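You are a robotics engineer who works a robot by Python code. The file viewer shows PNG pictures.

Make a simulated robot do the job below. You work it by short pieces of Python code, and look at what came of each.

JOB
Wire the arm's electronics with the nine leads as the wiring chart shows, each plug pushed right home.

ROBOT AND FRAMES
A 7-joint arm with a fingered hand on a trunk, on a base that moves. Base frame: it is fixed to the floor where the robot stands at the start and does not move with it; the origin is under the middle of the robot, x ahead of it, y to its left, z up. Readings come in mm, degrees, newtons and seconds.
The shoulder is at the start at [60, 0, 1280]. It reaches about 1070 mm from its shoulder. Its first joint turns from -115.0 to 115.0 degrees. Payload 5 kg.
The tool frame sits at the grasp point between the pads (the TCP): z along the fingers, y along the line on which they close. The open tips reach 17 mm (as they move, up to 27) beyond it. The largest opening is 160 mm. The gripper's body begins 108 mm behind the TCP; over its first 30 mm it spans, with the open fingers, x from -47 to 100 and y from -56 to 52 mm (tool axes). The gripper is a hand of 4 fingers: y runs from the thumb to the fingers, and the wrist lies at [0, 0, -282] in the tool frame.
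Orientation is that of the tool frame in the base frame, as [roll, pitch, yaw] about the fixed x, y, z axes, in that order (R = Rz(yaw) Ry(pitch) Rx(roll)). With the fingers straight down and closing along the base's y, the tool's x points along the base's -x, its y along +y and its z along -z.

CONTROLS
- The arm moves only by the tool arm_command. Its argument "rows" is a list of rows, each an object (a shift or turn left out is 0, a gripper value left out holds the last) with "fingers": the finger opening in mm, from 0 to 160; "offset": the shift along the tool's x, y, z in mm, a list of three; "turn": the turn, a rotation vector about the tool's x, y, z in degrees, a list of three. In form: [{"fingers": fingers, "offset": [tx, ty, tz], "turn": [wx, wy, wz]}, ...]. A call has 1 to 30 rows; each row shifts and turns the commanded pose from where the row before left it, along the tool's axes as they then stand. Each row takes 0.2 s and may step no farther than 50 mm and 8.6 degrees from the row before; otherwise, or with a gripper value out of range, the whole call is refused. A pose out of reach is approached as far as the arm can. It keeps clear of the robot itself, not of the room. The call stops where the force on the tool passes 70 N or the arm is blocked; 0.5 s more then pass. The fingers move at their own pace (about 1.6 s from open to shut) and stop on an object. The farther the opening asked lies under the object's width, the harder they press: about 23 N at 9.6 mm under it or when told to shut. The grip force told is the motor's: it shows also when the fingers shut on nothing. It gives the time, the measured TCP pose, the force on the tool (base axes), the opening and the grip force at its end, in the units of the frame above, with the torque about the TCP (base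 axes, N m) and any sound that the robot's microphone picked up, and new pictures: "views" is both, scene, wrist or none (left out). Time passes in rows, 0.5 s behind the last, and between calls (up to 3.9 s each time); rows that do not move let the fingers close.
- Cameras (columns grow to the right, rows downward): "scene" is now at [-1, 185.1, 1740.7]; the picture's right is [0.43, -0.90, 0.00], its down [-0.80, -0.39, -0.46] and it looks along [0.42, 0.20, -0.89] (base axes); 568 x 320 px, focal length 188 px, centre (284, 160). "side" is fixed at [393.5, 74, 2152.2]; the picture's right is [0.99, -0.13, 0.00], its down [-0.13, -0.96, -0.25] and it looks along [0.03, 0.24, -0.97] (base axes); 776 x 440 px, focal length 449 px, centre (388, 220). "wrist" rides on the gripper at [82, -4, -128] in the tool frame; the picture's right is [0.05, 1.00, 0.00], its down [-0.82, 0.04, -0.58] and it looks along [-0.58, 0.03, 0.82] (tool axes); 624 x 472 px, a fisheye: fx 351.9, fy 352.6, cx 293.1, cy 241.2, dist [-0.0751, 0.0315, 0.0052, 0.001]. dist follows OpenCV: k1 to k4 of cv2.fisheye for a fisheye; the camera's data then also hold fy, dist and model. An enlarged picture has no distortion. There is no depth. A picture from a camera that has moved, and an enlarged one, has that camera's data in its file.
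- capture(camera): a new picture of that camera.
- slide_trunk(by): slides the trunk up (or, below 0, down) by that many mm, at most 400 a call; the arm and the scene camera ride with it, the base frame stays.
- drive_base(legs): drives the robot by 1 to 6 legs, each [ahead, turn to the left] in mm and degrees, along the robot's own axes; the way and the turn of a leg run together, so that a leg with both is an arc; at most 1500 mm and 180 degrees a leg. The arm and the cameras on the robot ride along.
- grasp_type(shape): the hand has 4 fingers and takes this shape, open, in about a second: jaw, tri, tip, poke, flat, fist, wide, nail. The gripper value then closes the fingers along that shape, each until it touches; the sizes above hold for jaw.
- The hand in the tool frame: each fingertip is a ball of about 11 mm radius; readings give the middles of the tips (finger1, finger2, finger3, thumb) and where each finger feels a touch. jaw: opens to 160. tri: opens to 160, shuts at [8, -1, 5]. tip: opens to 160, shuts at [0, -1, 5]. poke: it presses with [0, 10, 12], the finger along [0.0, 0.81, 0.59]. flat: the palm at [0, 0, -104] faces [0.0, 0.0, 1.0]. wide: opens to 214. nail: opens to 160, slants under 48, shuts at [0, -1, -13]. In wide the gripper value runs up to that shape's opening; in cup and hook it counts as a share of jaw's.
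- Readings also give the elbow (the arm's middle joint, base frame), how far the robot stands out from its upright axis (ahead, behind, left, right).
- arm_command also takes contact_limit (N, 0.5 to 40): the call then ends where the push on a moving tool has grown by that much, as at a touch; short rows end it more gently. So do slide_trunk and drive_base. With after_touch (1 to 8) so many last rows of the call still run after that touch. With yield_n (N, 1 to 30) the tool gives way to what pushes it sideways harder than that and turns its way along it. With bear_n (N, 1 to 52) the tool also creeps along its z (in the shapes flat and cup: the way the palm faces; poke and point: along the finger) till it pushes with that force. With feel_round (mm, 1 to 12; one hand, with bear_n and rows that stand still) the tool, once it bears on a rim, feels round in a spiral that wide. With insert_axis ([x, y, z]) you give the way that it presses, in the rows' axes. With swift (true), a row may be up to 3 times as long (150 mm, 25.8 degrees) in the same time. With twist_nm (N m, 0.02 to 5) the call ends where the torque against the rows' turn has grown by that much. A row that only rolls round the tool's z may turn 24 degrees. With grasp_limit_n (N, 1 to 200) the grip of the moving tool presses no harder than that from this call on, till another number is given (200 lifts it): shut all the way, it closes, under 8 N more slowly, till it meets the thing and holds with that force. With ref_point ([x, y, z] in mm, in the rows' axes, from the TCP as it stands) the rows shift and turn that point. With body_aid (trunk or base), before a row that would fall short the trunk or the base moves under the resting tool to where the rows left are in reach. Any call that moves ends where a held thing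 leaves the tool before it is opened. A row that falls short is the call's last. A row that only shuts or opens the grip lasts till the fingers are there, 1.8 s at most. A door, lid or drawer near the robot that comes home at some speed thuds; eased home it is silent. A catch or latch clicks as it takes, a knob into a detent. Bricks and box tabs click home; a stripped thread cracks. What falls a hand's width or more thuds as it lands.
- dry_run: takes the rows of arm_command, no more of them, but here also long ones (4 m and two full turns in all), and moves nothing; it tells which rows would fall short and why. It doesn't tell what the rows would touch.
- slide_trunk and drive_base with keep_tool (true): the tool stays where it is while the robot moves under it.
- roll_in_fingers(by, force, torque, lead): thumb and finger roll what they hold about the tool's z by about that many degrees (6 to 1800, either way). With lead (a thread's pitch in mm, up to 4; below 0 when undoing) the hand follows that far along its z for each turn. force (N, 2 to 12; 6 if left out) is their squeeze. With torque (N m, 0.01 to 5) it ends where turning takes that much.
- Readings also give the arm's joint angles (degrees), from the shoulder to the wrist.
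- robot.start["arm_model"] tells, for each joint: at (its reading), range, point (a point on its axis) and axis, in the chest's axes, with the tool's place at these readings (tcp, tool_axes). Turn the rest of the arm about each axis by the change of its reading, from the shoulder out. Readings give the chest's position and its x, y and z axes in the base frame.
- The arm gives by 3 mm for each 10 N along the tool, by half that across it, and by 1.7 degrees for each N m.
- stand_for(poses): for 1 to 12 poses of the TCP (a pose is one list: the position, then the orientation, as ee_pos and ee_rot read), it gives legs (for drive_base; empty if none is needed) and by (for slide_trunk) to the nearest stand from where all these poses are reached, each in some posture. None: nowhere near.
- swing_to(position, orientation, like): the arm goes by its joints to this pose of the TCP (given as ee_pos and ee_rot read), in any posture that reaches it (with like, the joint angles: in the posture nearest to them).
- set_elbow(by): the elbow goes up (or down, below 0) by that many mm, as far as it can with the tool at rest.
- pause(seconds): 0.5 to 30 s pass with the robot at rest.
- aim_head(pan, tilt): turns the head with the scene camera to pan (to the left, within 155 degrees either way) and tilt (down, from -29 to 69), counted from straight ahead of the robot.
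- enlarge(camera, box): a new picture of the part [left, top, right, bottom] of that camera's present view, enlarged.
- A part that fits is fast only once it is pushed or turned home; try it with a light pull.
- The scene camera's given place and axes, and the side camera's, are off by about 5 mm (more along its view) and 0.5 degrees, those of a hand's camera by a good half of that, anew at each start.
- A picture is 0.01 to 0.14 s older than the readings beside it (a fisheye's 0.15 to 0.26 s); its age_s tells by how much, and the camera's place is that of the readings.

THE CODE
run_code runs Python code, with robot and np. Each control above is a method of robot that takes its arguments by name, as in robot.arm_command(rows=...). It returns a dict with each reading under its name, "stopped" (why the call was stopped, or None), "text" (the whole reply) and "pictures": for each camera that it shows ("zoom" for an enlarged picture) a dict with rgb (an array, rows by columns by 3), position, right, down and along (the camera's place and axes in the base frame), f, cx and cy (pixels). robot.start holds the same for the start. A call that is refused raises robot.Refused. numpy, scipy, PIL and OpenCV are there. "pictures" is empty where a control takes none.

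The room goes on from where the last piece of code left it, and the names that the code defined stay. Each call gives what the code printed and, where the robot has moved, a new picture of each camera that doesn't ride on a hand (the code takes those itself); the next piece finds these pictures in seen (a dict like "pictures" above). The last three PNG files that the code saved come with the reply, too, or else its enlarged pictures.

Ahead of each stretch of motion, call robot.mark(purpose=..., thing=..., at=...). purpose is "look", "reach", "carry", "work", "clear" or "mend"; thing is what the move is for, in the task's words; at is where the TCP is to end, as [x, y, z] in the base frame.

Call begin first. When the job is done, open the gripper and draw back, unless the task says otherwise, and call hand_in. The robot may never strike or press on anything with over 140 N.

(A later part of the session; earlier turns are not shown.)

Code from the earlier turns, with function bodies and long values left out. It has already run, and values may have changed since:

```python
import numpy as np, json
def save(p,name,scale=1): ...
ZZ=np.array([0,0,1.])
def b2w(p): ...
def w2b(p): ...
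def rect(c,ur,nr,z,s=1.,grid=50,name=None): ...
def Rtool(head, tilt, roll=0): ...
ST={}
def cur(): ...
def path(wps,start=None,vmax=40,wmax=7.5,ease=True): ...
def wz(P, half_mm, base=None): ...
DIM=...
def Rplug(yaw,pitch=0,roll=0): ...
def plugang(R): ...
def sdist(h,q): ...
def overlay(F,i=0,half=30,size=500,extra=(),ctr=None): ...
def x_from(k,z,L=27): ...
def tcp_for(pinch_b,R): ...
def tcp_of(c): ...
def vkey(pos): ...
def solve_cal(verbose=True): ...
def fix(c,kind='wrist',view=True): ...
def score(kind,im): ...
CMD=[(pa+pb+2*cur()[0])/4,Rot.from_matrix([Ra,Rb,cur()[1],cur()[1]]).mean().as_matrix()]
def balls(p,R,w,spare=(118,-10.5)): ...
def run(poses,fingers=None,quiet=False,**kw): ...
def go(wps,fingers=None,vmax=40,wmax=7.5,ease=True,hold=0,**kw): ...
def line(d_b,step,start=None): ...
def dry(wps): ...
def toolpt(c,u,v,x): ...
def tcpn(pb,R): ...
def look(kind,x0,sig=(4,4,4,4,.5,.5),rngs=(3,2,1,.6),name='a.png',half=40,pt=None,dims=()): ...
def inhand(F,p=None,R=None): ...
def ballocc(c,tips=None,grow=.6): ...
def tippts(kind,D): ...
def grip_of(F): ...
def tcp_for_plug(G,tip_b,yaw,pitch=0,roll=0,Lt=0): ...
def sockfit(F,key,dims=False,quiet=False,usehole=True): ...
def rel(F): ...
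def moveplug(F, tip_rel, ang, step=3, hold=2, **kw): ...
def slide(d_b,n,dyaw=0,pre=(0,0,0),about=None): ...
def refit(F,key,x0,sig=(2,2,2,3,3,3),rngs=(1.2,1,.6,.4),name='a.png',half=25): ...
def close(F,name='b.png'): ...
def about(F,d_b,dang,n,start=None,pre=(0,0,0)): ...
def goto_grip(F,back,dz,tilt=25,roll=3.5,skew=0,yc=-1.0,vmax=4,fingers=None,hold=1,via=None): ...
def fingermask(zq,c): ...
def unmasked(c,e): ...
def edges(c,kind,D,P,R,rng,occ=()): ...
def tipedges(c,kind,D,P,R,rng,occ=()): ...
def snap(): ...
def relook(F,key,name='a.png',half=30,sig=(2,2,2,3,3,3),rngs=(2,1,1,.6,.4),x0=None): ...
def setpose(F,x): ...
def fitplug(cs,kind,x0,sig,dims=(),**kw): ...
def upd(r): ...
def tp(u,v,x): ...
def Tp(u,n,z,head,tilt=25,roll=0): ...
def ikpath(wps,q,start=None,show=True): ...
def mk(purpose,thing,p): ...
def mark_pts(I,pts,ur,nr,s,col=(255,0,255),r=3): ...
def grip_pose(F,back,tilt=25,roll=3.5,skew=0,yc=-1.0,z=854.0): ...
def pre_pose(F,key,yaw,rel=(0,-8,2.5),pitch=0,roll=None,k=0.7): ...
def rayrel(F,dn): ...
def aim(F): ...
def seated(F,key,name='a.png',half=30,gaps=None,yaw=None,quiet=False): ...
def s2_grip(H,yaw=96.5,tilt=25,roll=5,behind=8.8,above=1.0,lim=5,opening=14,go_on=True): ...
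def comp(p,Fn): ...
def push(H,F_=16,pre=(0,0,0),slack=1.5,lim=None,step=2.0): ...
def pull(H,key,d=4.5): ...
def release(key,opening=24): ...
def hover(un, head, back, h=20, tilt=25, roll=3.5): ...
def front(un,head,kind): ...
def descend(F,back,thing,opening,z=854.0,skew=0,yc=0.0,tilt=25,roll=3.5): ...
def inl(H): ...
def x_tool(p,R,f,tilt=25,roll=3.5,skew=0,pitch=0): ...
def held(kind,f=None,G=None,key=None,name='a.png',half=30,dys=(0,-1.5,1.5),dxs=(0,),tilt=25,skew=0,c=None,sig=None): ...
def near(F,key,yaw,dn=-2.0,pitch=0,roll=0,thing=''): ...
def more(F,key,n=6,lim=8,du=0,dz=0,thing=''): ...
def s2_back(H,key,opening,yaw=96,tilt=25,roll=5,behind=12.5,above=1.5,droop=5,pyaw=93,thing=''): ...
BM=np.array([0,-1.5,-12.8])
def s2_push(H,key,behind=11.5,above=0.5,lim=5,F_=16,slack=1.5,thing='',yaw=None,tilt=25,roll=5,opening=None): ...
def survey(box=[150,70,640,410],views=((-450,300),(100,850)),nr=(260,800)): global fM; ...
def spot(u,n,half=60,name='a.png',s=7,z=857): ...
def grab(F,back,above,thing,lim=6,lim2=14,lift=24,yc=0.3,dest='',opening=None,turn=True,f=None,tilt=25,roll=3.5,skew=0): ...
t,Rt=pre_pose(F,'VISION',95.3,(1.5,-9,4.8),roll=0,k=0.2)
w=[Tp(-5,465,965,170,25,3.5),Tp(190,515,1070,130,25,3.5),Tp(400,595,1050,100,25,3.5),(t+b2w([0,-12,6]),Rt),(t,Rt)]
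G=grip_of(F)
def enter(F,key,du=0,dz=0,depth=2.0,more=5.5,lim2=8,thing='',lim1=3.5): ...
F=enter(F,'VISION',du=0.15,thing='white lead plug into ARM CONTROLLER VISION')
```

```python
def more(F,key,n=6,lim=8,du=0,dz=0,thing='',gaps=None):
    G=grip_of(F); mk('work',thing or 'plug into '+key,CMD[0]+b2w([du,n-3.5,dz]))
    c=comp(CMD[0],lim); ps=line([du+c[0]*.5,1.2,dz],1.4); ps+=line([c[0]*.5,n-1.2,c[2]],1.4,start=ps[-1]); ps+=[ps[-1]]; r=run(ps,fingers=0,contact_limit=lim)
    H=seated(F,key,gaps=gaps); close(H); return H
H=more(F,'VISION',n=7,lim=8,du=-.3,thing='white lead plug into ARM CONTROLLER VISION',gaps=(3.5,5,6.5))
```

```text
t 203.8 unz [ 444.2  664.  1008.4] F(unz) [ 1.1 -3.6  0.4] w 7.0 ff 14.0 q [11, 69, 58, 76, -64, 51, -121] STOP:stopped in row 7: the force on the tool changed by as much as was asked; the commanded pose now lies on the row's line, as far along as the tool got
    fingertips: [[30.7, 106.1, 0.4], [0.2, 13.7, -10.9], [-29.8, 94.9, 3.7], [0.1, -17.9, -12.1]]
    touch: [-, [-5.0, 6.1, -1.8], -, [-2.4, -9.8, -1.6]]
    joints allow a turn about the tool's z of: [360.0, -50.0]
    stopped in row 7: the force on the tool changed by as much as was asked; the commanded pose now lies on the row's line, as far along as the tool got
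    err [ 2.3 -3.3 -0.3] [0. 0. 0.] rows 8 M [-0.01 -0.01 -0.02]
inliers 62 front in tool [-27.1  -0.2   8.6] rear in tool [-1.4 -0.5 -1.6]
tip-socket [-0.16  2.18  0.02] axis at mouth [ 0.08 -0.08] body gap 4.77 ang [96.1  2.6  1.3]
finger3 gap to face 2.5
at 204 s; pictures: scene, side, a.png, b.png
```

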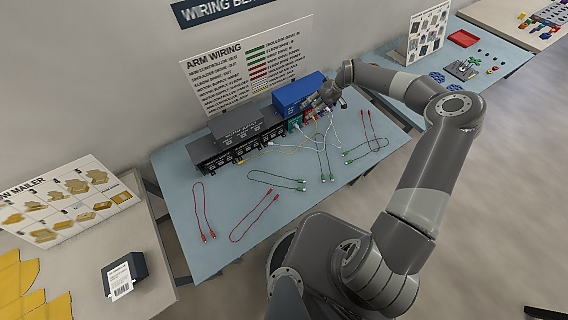

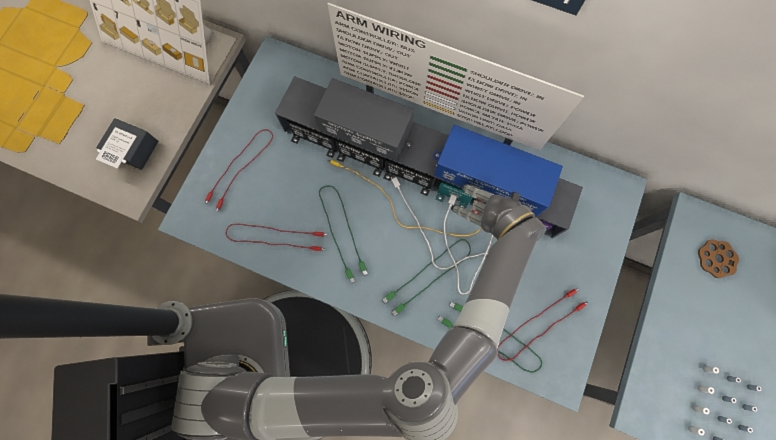

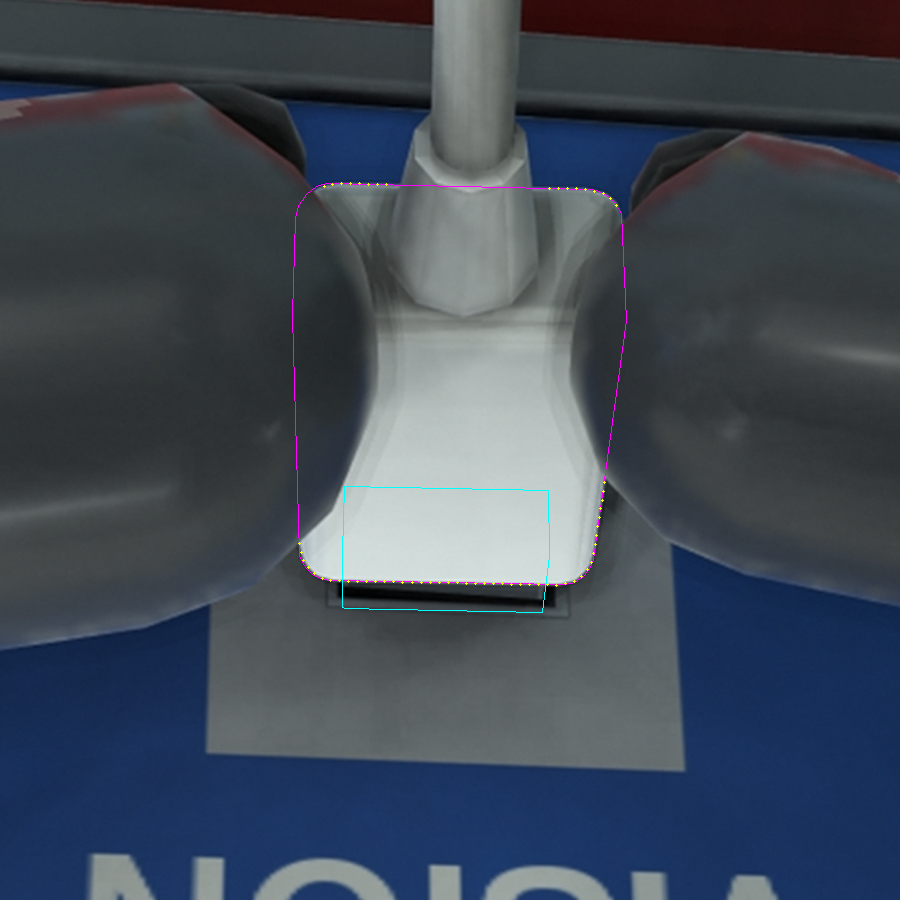

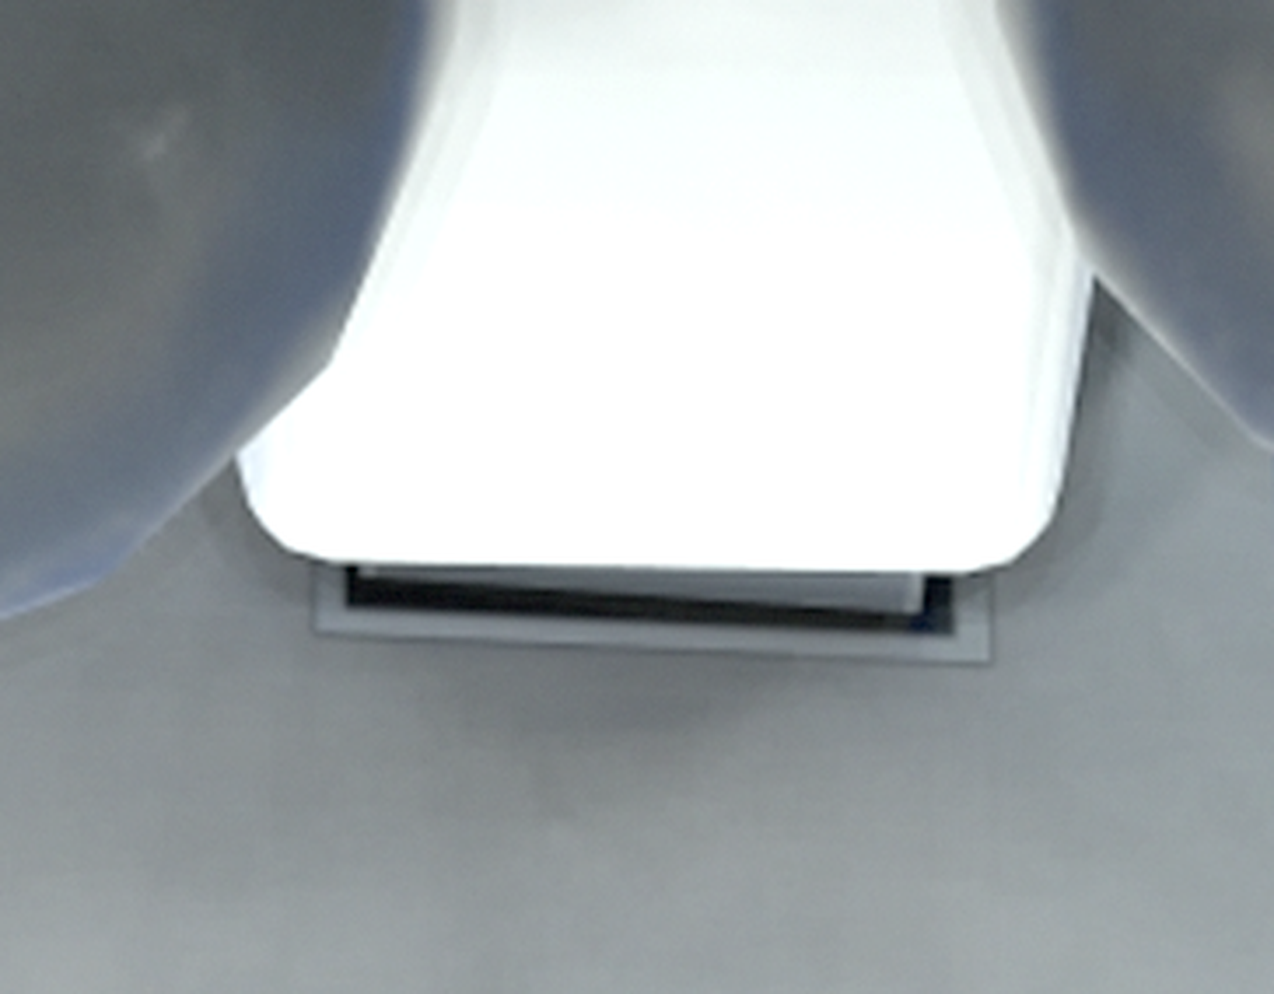

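```python
def s2_back(H,key,opening,yaw=96,tilt=25,roll=5,behind=12.2,above=0.5,droop=4,pyaw=95,thing=''):
    p,R=H['tcp']; gap=H['S'][1]-w2b(H['P'])[1]; a=w2b(Rplug(pyaw,droop,0)[:,0]); b=b2w(H['S']-a*(gap+H['D']['L']+behind))
    Rg=Rtool(yaw,tilt,roll); dR=Rg@CMD[1].T; sh=w2b(b+ZZ*above-dR@R@BM-p); print('back by',sh.round(1))
    p0,R0=CMD; mk('work',(thing or 'plug in '+key)+', new hold behind it',p0+b2w(sh))
    ps=[(p0,R0)]+path([(p0+b2w(sh*[.5,.6,.2]),R0),(p0+b2w(sh),Rg)],tuple(CMD),5,3,False); ps+=[ps[-1]]*2
    r=run(ps,fingers=opening,grasp_limit_n=200)
    G=seated(H,key,yaw=pyaw,gaps=(max(.3,gap-1.5),gap,gap+1.5)); close(G); return G
H=s2_back(H,'VISION',22,thing='white lead plug in ARM CONTROLLER VISION')
```

```text
back by [ -2.2  -6.3 -10.5]
t 206.1 unz [442.1 656.7 997.4] F(unz) [ 0.1 -0.9  0.1] w 22.4 ff 0.0 q [13, 72, 60, 76, -62, 52, -124] 
    mean force: [-0.12, 0.31, 0.08]
    fingertips: [[30.2, 122.2, -12.6], [-0.5, 22.1, -10.7], [-30.6, 123.8, -14.1], [0.1, -24.0, -14.1]]
    joints allow a turn about the tool's z of: [360.0, -50.0]
    err [-0.  -0.9 -0.5] [-0.21  0.16 -0.07] rows 6 M [ 0.01 -0.   -0.02]
inliers 125 front in tool [-36.8  -2.4   1.7] rear in tool [-11.1  -2.4  -8.5]
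tip-socket [-0.13  2.51 -0.1 ] axis at mouth [ 0.12 -0.23] body gap 4.45 ang [95.7  3.   1.1]
finger3 gap to face 18.9
at 206 s; pictures: scene, side, a.png, b.png
```

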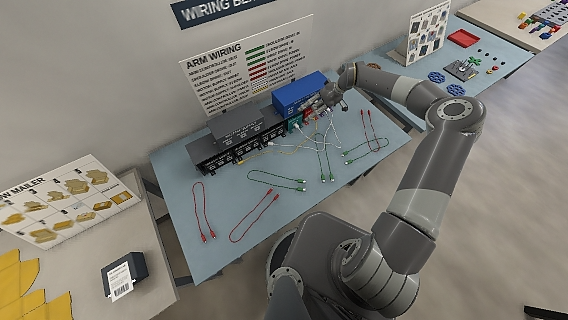

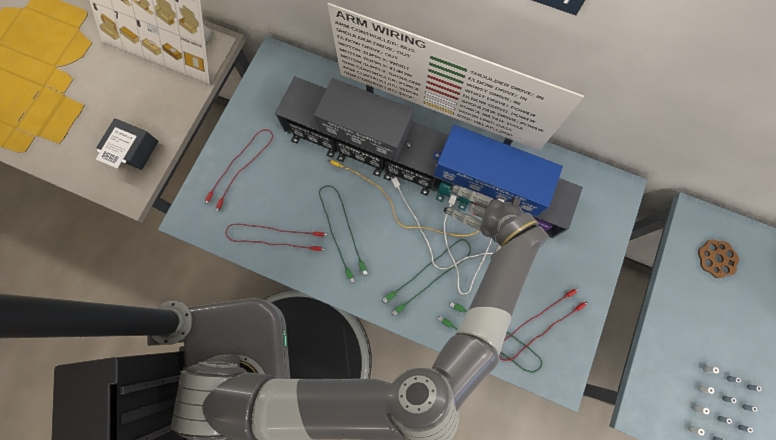

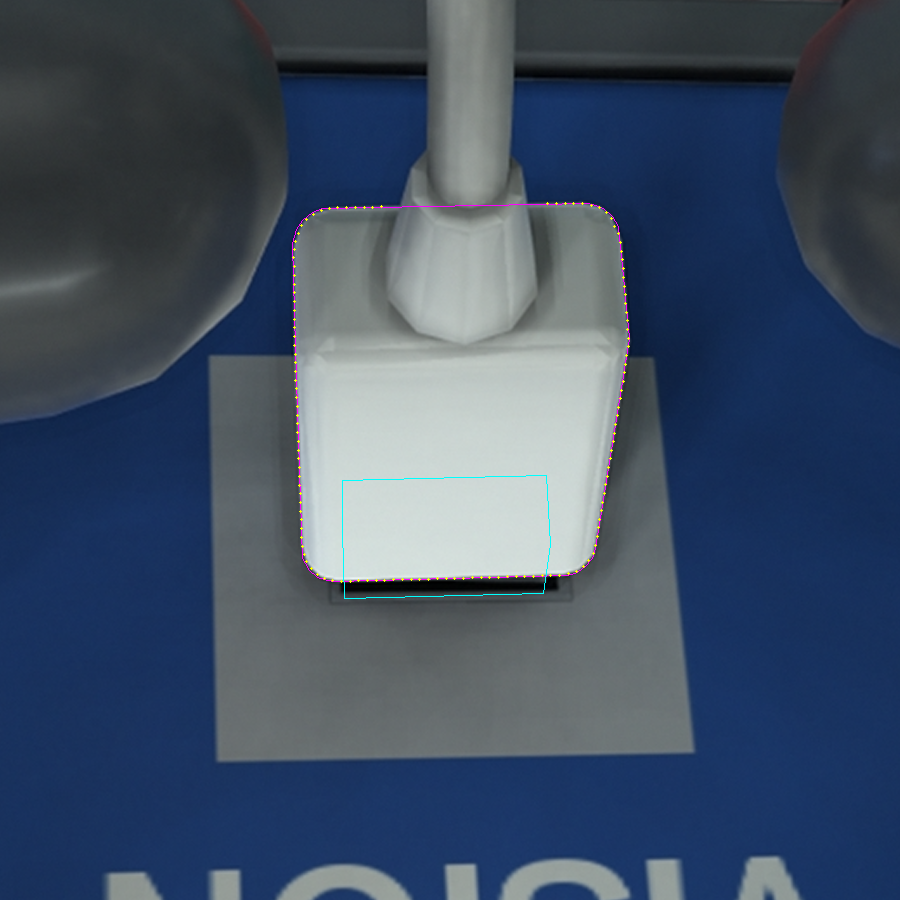

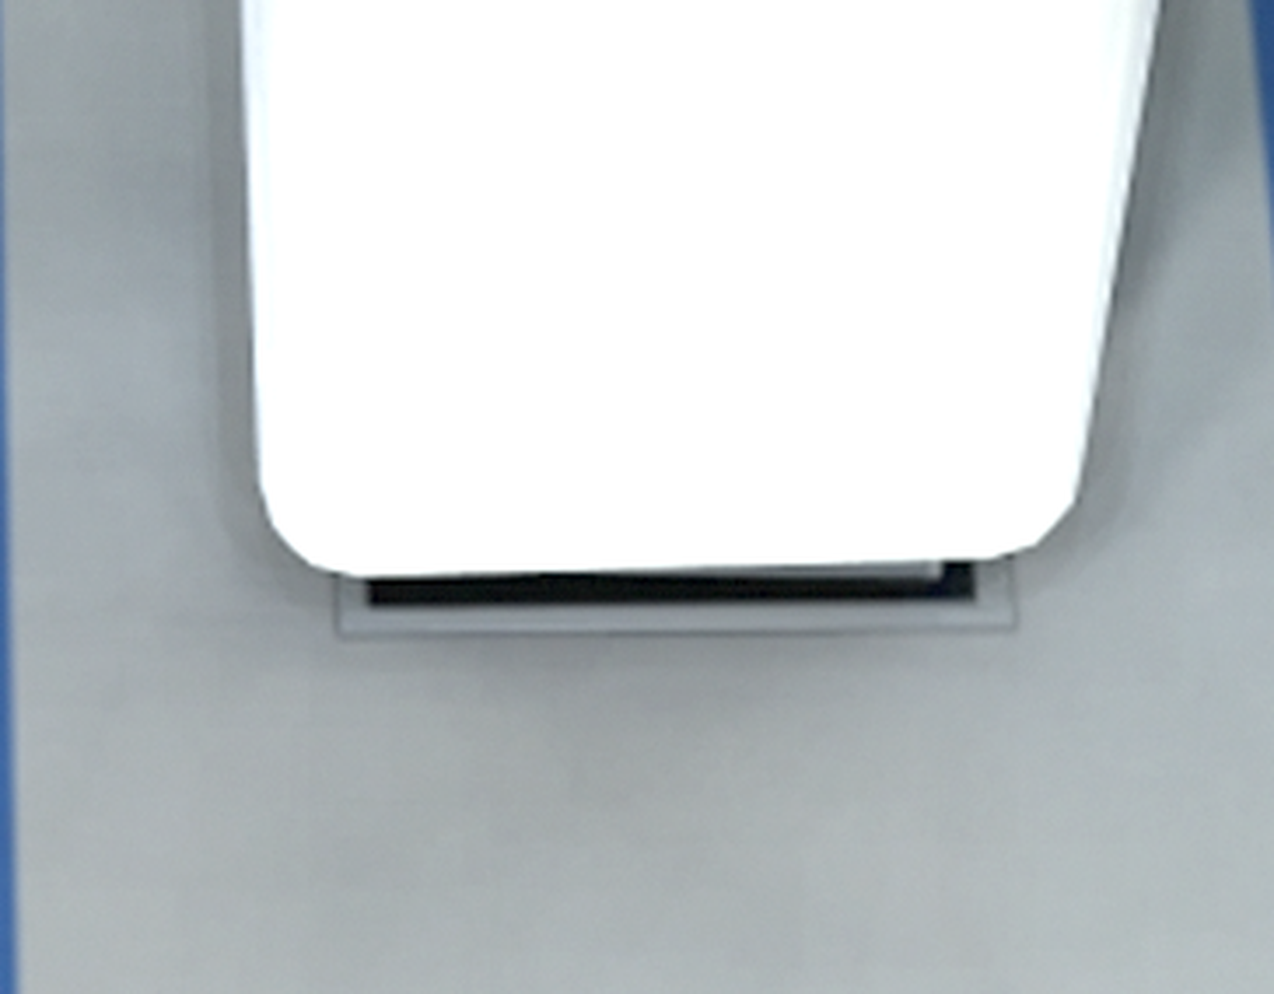

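```python
H=s2_push(H,'VISION',F_=18,slack=3,thing='white lead plug in ARM CONTROLLER VISION')
if H['snap']: H=pull(H,'VISION'); survey(views=((-100,650),))
```

```text
shift [0.8 0.5 0.6] straighten [-4.1  0.   2.9] gap 4.4
grip 0.0 4.6 [[-0.5, 8.9, -11.4], [0.4, -14.7, -13.1]] [None, [-2.3, -0.7, -9.4], None, [-1.6, -4.9, -9.5]]
t 210.5 unz [ 438.   664.9 1002.3] F(unz) [  0.6 -18.8  -1.2] w 0.9 ff 5.8 q [11, 72, 59, 74, -62, 53, -123] 
    fingertips: [[30.0, 102.4, 2.3], [-0.3, 9.4, -12.4], [-30.3, 99.5, 1.7], [0.4, -14.7, -13.1]]
    touch: [-, [-0.9, 0.0, -11.5], -, [-8.0, -9.9, -9.1]]
    joints allow a turn about the tool's z of: [360.0, -50.0]
    heard: snap
    err [ 1.6 -7.  -0. ] [-0.11  0.25 -0.33] rows 11 M [ 0.21 -0.   -0.17]
inliers 61 front in tool [-33.1  -4.5   3.5] rear in tool [-8.  -2.  -7.7]
tip-socket [-0.21  7.55  0.09] axis at mouth [-0.16  0.06] body gap -0.55 ang [90.4  0.3 -0.2]
finger3 gap to face 1.8
t 211.8 unz [ 436.6  661.8 1001.9] F(unz) [0.7 1.2 0.8] w 0.0 ff 5.1 q [12, 71, 60, 75, -62, 52, -124] 
    mean force: [2.14, 1.64, -1.33]
    fingertips: [[29.2, 100.2, 1.6], [-0.1, 7.4, -11.0], [-30.3, 99.5, 1.7], [0.4, -14.7, -13.1]]
    touch: [-, [-2.0, -0.4, -9.8], -, [-2.8, -6.6, -8.1]]
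    joints allow a turn about the tool's z of: [360.0, -50.0]
    err [-1.2  1.3 -0.4] [-0.11  0.16  0.03] rows 5 M [-0.04  0.03 -0.01]
inliers 61 front in tool [-34.6  -7.1   5.8] rear in tool [-9.6 -3.2 -5.4]
tip-socket [-0.06  7.49  0.15] axis at mouth [-0.32  0.14] body gap -0.49 ang [88.   0.1 -0.3]
finger3 gap to face 5.6
at 212 s; pictures: scene, side, a.png, b.png
```

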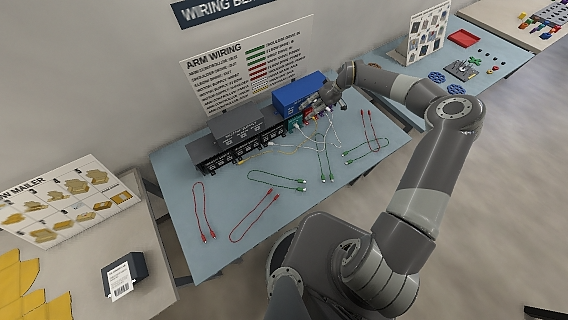

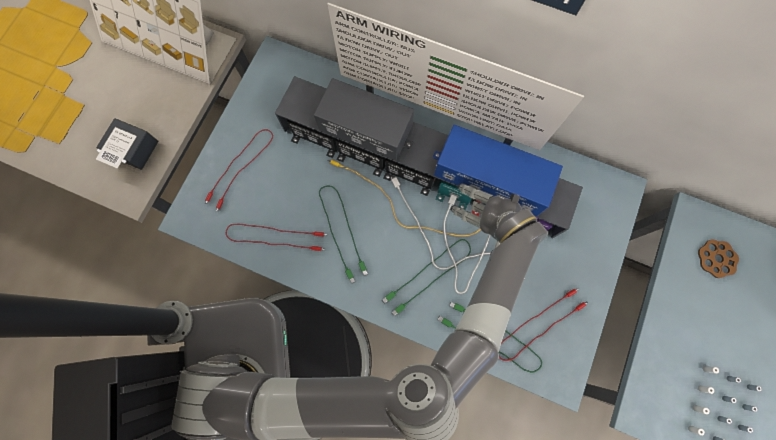

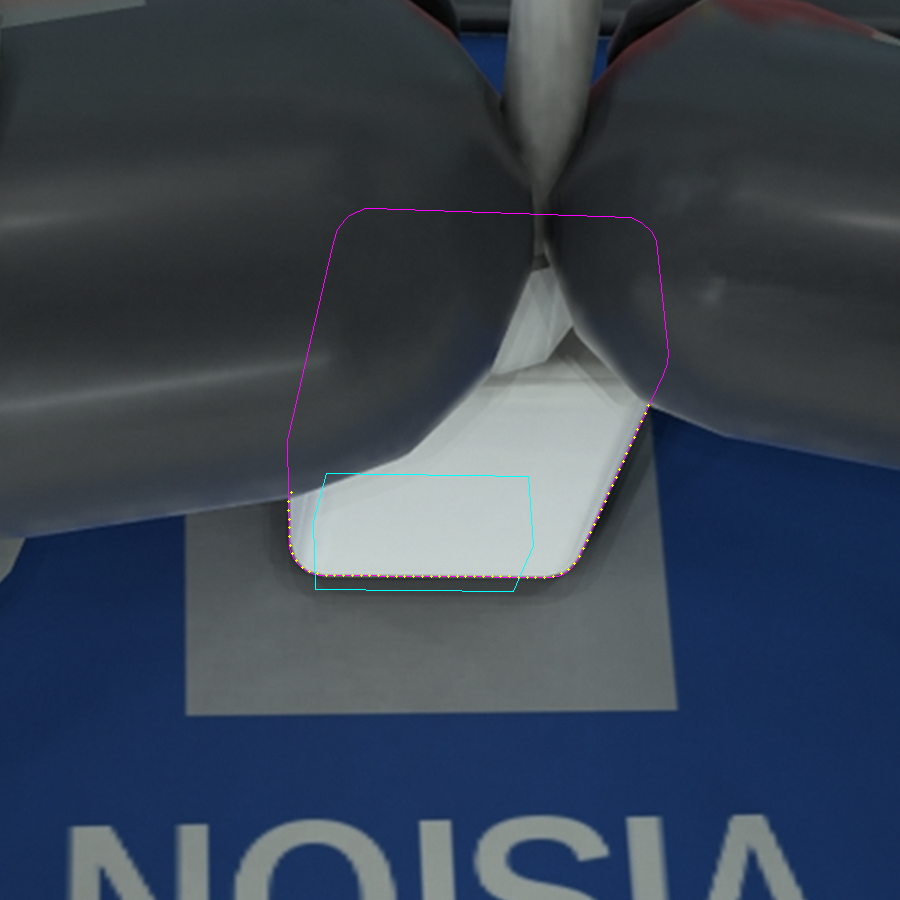

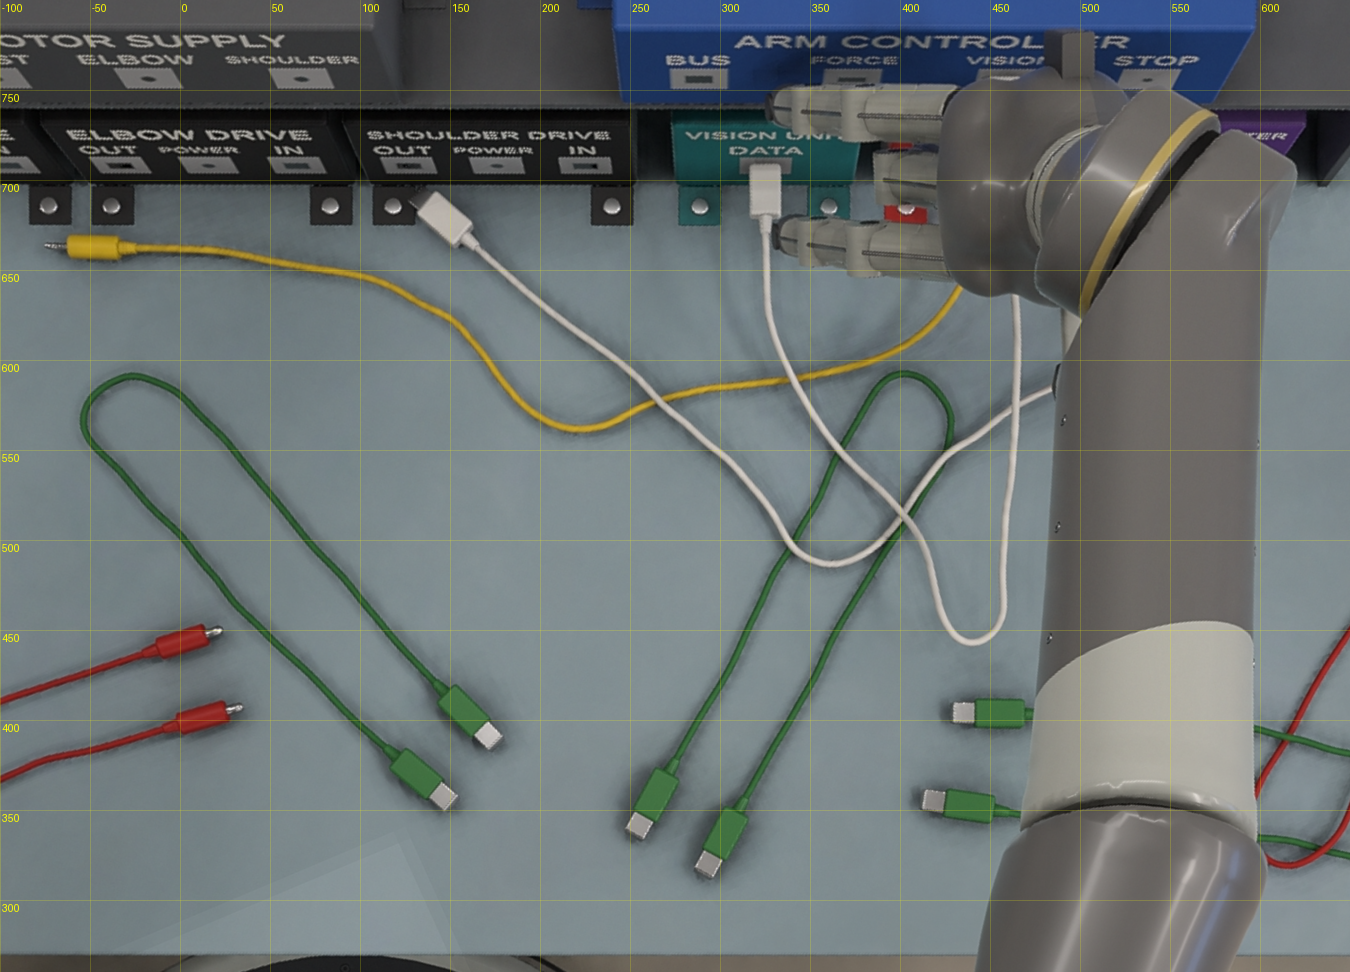

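```python
release('ARM CONTROLLER VISION',20)
hv=Tp(168,659,876,114,25,3.5)
w=[Tp(395,615,1045,98,25,4),Tp(250,610,990,108,25,3.5),Tp(175,645,905,114,25,3.5),hv]
dry(w)
mk('reach','white lead (force), free end',hv[0])
r=go(w,fingers=[20]*3+[14]*27,vmax=38,hold=2) if False else go(w,fingers=14,vmax=38,hold=2)
F=look('W',front((147,679),138,'W'),sig=(4,4,.6,4,2,1),pt=cur()[1].T@(b2w([155,672,856])-cur()[0]))
rect(fix(ST['cam'],view=False),(100,240),(590,710),855,6.5,10,'b.png')
```

```text
every row is in reach

t 216.4 unz [166.2 661.1 875. ] F(unz) [-0.5  0.5  0.2] w 13.2 ff 0.1 q [-5, 71, 48, 97, -75, 28, -94] 
    mean force: [-0.02, -0.15, -0.14]
    fingertips: [[30.0, 124.2, -14.9], [-0.2, 17.2, -11.8], [-29.4, 125.1, -15.2], [0.2, -20.1, -13.7]]
    joints allow a turn about the tool's z of: [360.0, -80.0]
    err [-1.8  2.1 -1. ] [-0.27 -0.27 -0.22] rows 13 M [0. 0. 0.]
W fit [136.97 688.16 857.51 139.06   1.01  -0.22] sd [0.21 0.31 0.23 0.28 0.48 0.62] n 96 med 0.31
tcp cam [165.5 662.3 877.1] front in tool [-23.5  14.5  33.3] axis in tool [-0.82   0.426  0.384]
at 216 s; pictures: scene, side, a.png, b.png
```

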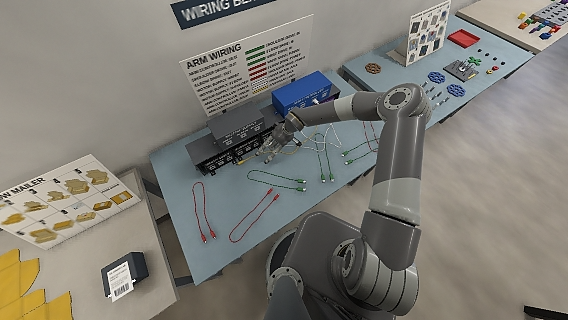

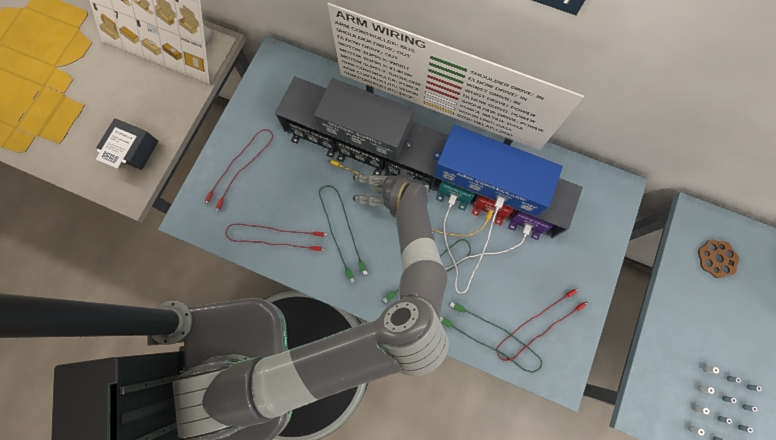

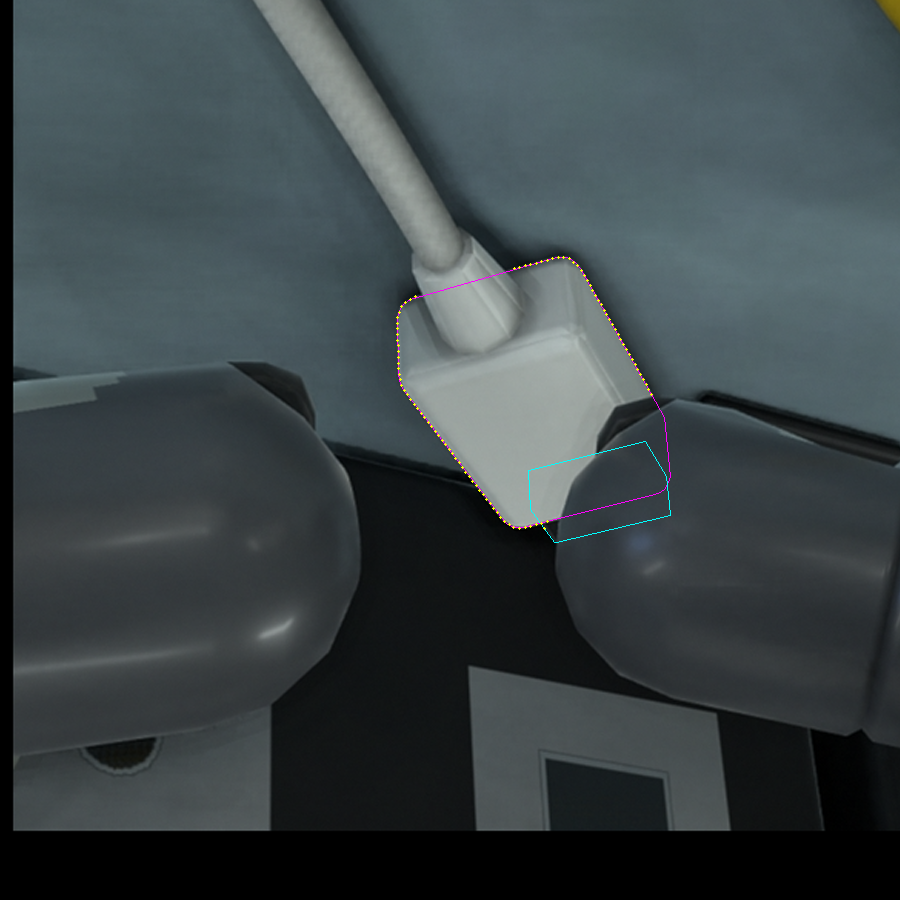

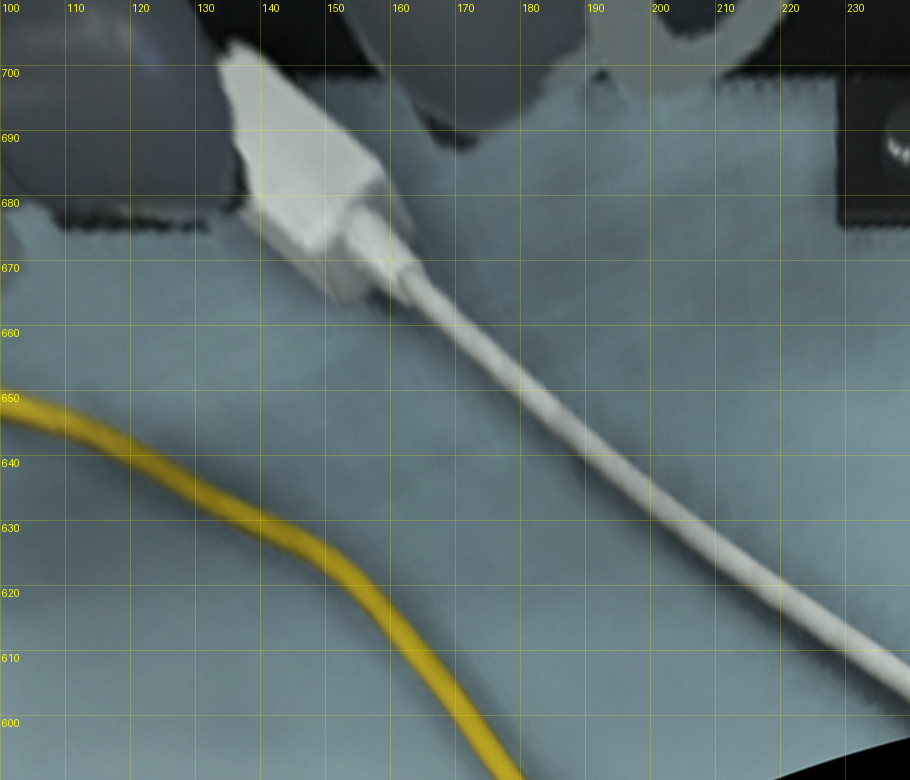

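```python
p,R=F['tcp']; pm=(p+cur()[0])/2; sh=b2w([171.5,658.3,0])-p; sh[2]=853.6-pm[2]; t=CMD[0]+sh; R0=CMD[1]
mk('reach','white lead (force), free end',t)
ps=path([(t+ZZ*7,R0),(t,R0)],tuple(CMD),5,3,False); ps+=[ps[-1]]
r=run(ps,fingers=14,contact_limit=4)
q=tuple(CMD); r=run([q],fingers=0,grasp_limit_n=6)
mk('carry','white lead (force), drawn clear of the box',CMD[0]+b2w([22,-40,1]))
r=go([(CMD[0]+b2w([6,-8,1.5]),R0),(CMD[0]+b2w([22,-41,1.5]),Rtool(118,25,3.5))],fingers=0,vmax=10,hold=1)
c=snap(); rect(fix(c,view=False),(120,260),(570,710),855,6.5,10,'b.png'); save(c,'a.png',1.6)
```

```text
t 218.0 unz [173.1 654.7 853.6] F(unz) [0.7 0.  0.1] w 13.2 ff 0.0 q [-5, 73, 47, 96, -76, 26, -94] 
    fingertips: [[30.0, 124.2, -14.9], [-0.2, 17.2, -11.8], [-29.4, 125.1, -15.2], [0.2, -20.1, -13.7]]
    joints allow a turn about the tool's z of: [360.0, -80.0]
    err [-0.8 -0.4  0. ] [-0.27 -0.27 -0.22] rows 6 M [ 0.04 -0.01  0.  ]
t 219.1 unz [173.1 654.7 853.8] F(unz) [-0.2  0.3  0.2] w 0.0 ff 3.0 q [-5, 73, 47, 96, -76, 26, -94] 
    mean force: [-0.18, -0.09, 0.14]
    fingertips: [[30.0, 124.2, -14.9], [0.3, 8.1, -9.7], [-29.4, 125.1, -15.2], [0.0, -10.7, -11.5]]
    joints allow a turn about the tool's z of: [360.0, -80.0]
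    err [-0.8 -0.4  0.2] [-0.27 -0.27 -0.22] rows 1 M [ 0.03 -0.01  0.01]
t 220.8 unz [191.6 616.2 857. ] F(unz) [-2.   2.5  6.7] w 0.0 ff 5.3 q [2, 74, 49, 100, -74, 28, -104] 
    fingertips: [[29.6, 111.9, -5.2], [0.0, 6.9, -10.2], [-29.3, 95.3, 3.6], [-0.3, -10.9, -12.8]]
    touch: [[33.5, 110.1, 3.2], -, -, -]
    joints allow a turn about the tool's z of: [360.0, -70.0]
    err [-4.3  2.2  1.9] [-1.05  1.15 -0.96] rows 7 M [-0.52  0.63 -0.37]
at 221 s; pictures: scene, side, b.png, a.png
```

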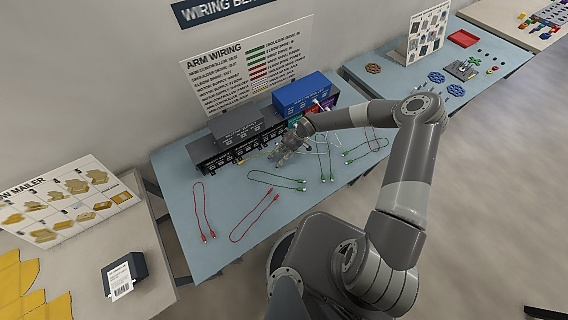

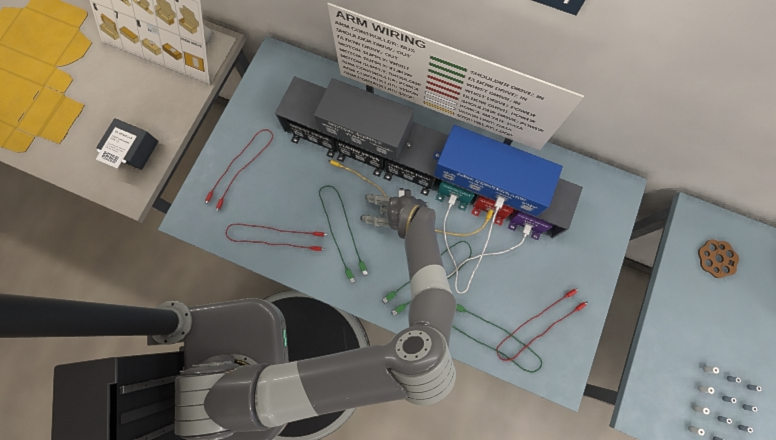

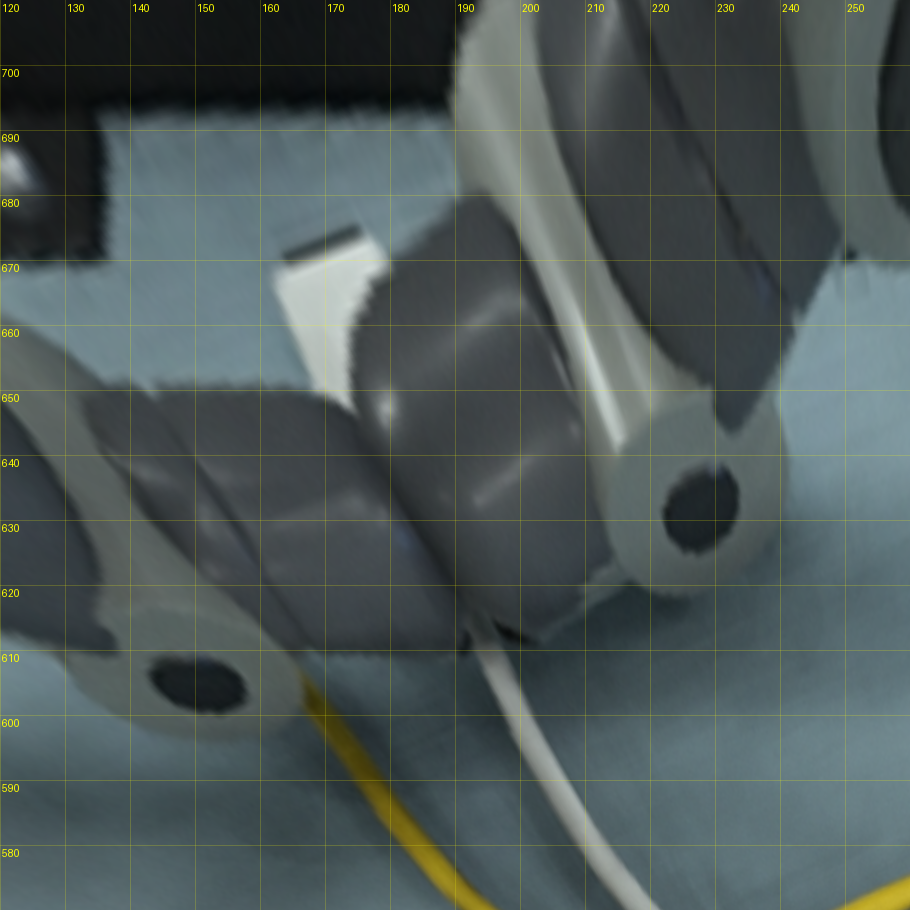

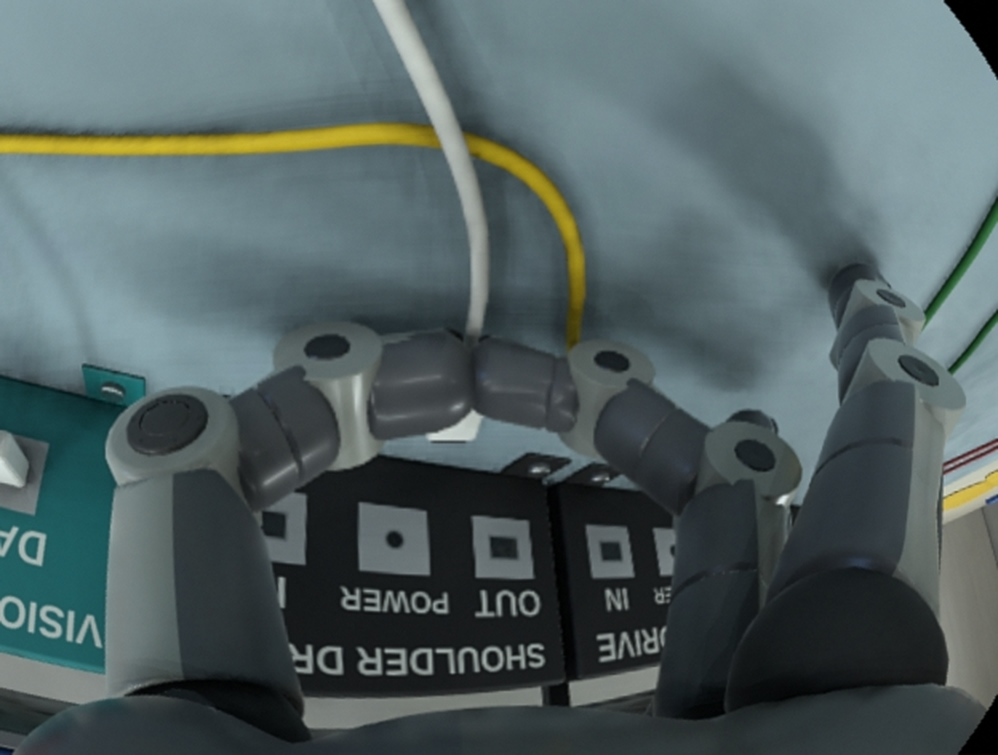

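```python
p0,R0=CMD; t=p0+b2w([-8,11,1]); R1=Rtool(115,25,3.5)
mk('reach','white lead plug (force, second end)',t)
ps=[(p0+ZZ,R0)]+path([(t,R1)],(p0+ZZ,R0),5,3,False); ps+=[ps[-1]]*2
r=run(ps,fingers=26,grasp_limit_n=200)
def lookm(kind,x0,name='a.png',half=40,dxy=(0,-3,3),dyaw=(0,),sig=None):
    c=snap(); p,R=tcp_of(c); a=Rplug(*x0[3:])[:,0]; z=wz(b2w(x0[:3])-a*12,half,c); zq=fix(z,view=False); best=None
    sig=sig or (4,4,.4,5,1.5,.7 if kind in'GW' else .01)
    for du in dxy:
      for dn in dxy:
        for dy in dyaw:
          try: H=fitplug([zq],kind,np.array(x0,float)+[du,dn,0,dy,0,0],sig,rngs=(3,2,1,.6),occ=ballocc(c),quiet=True)
          except ValueError: continue
          s=inl(H)
          if best is None or s>best[0]: best=(s,H)
    H=best[1]; H.update(tcp=(p,R),z=z,c=c); d=H['P']-p
    print('inl',best[0],'x',H['x'].round(1),'tcp',w2b(p).round(1),'back %.1f'%(d@H['R'][:,0]),'y at grip %.1f'%((R.T@(d-H['R'][:,0]*23))[1]))
    overlay(H,0,half*.85,900,ctr=H['P']-H['R'][:,0]*14).save(name); return H
F=lookm('W',[173,661,856.2,116,0,0])
```

```text
t 223.9 unz [188.3 624.8 857.3] F(unz) [ 0.   0.4 -0.3] w 25.5 ff 0.2 q [-1, 72, 47, 100, -75, 24, -96] 
    mean force: [0.27, -0.08, 0.3]
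    fingertips: [[29.3, 124.9, -14.9], [0.5, 22.6, -12.4], [-29.7, 124.7, -14.4], [0.0, -25.7, -14.3]]
    joints allow a turn about the tool's z of: [360.0, -70.0]
    err [ 0.3 -0.3  1.2] [-0.26  0.22 -0.01] rows 6 M [-0.04  0.    0.01]
inl 163 x [173.3 660.8 856.3 112.8   0.7  -0.1] tcp [186.4 626.3 856.8] back 36.8 y at grip -1.8
at 224 s; pictures: scene, side, a.png
```

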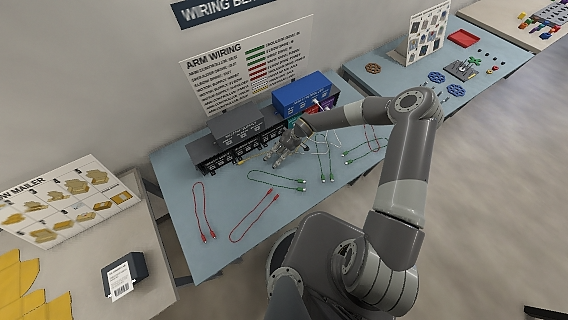

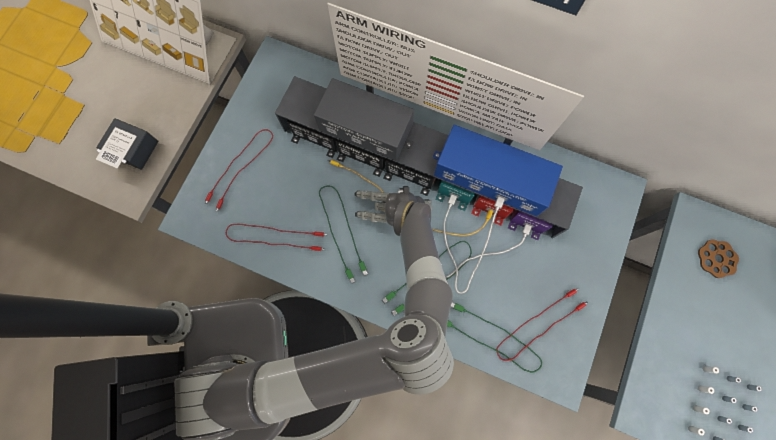

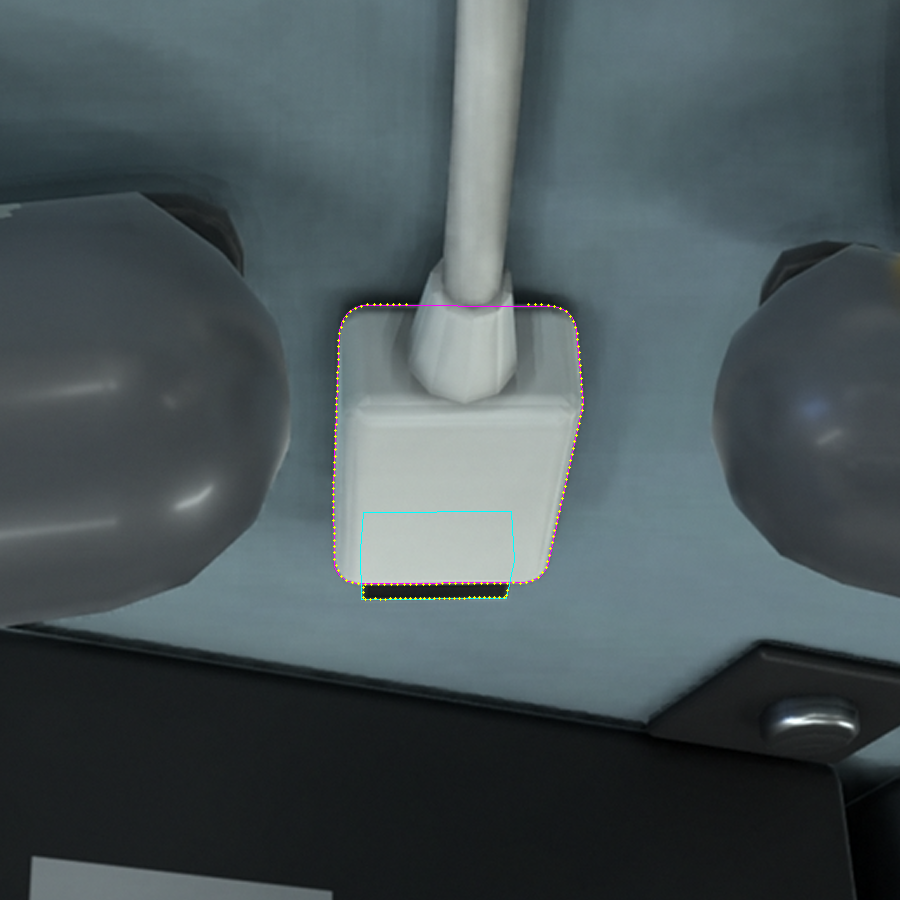

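```python
F=grab(F,25,2.7,'white lead plug (force, second end)',yc=0,opening=21,dest=' to ARM CONTROLLER FORCE')
save(ST['cam'],'b.png',1.6)
```

```text
shift [-3.  11.6 -3.3]
down [183.8 636.2 853.4] [-0.3 -0.4 -0.9] None None
shut 9.7 5.4 [[30.0, 117.4, -7.8], [-0.1, 13.9, -12.1], [-30.0, 107.8, -0.1], [-0.2, -18.4, -14.0]] [[33.1, 116.1, 0.6], [-5.4, 7.2, -2.6], None, [-2.5, -10.1, -2.3]]
t 229.0 unz [184.4 635.9 875. ] F(unz) [-0.5 -0.3  0.6] w 8.5 ff 6.3 q [-2, 70, 47, 100, -74, 25, -94] 
    fingertips: [[30.0, 95.8, 4.6], [-0.1, 13.9, -12.1], [-30.1, 104.9, 0.2], [-0.3, -18.2, -13.7]]
    touch: [-, [-4.8, 6.8, -2.2], -, [-2.6, -10.3, -3.1]]
    joints allow a turn about the tool's z of: [360.0, -80.0]
    err [-0.7 -0.8 -1.8] [-0.38  0.28  0.02] rows 3 M [ 0.01 -0.    0.02]
inl 71 x [175.1 659.4 877.5 113.7  -0.7   2.2] Lc 6.9 front in tool [-24.2  -0.7   8.4] axis in tool [-0.903  0.012  0.429]
at 229 s; pictures: scene, side, a.png, b.png
```

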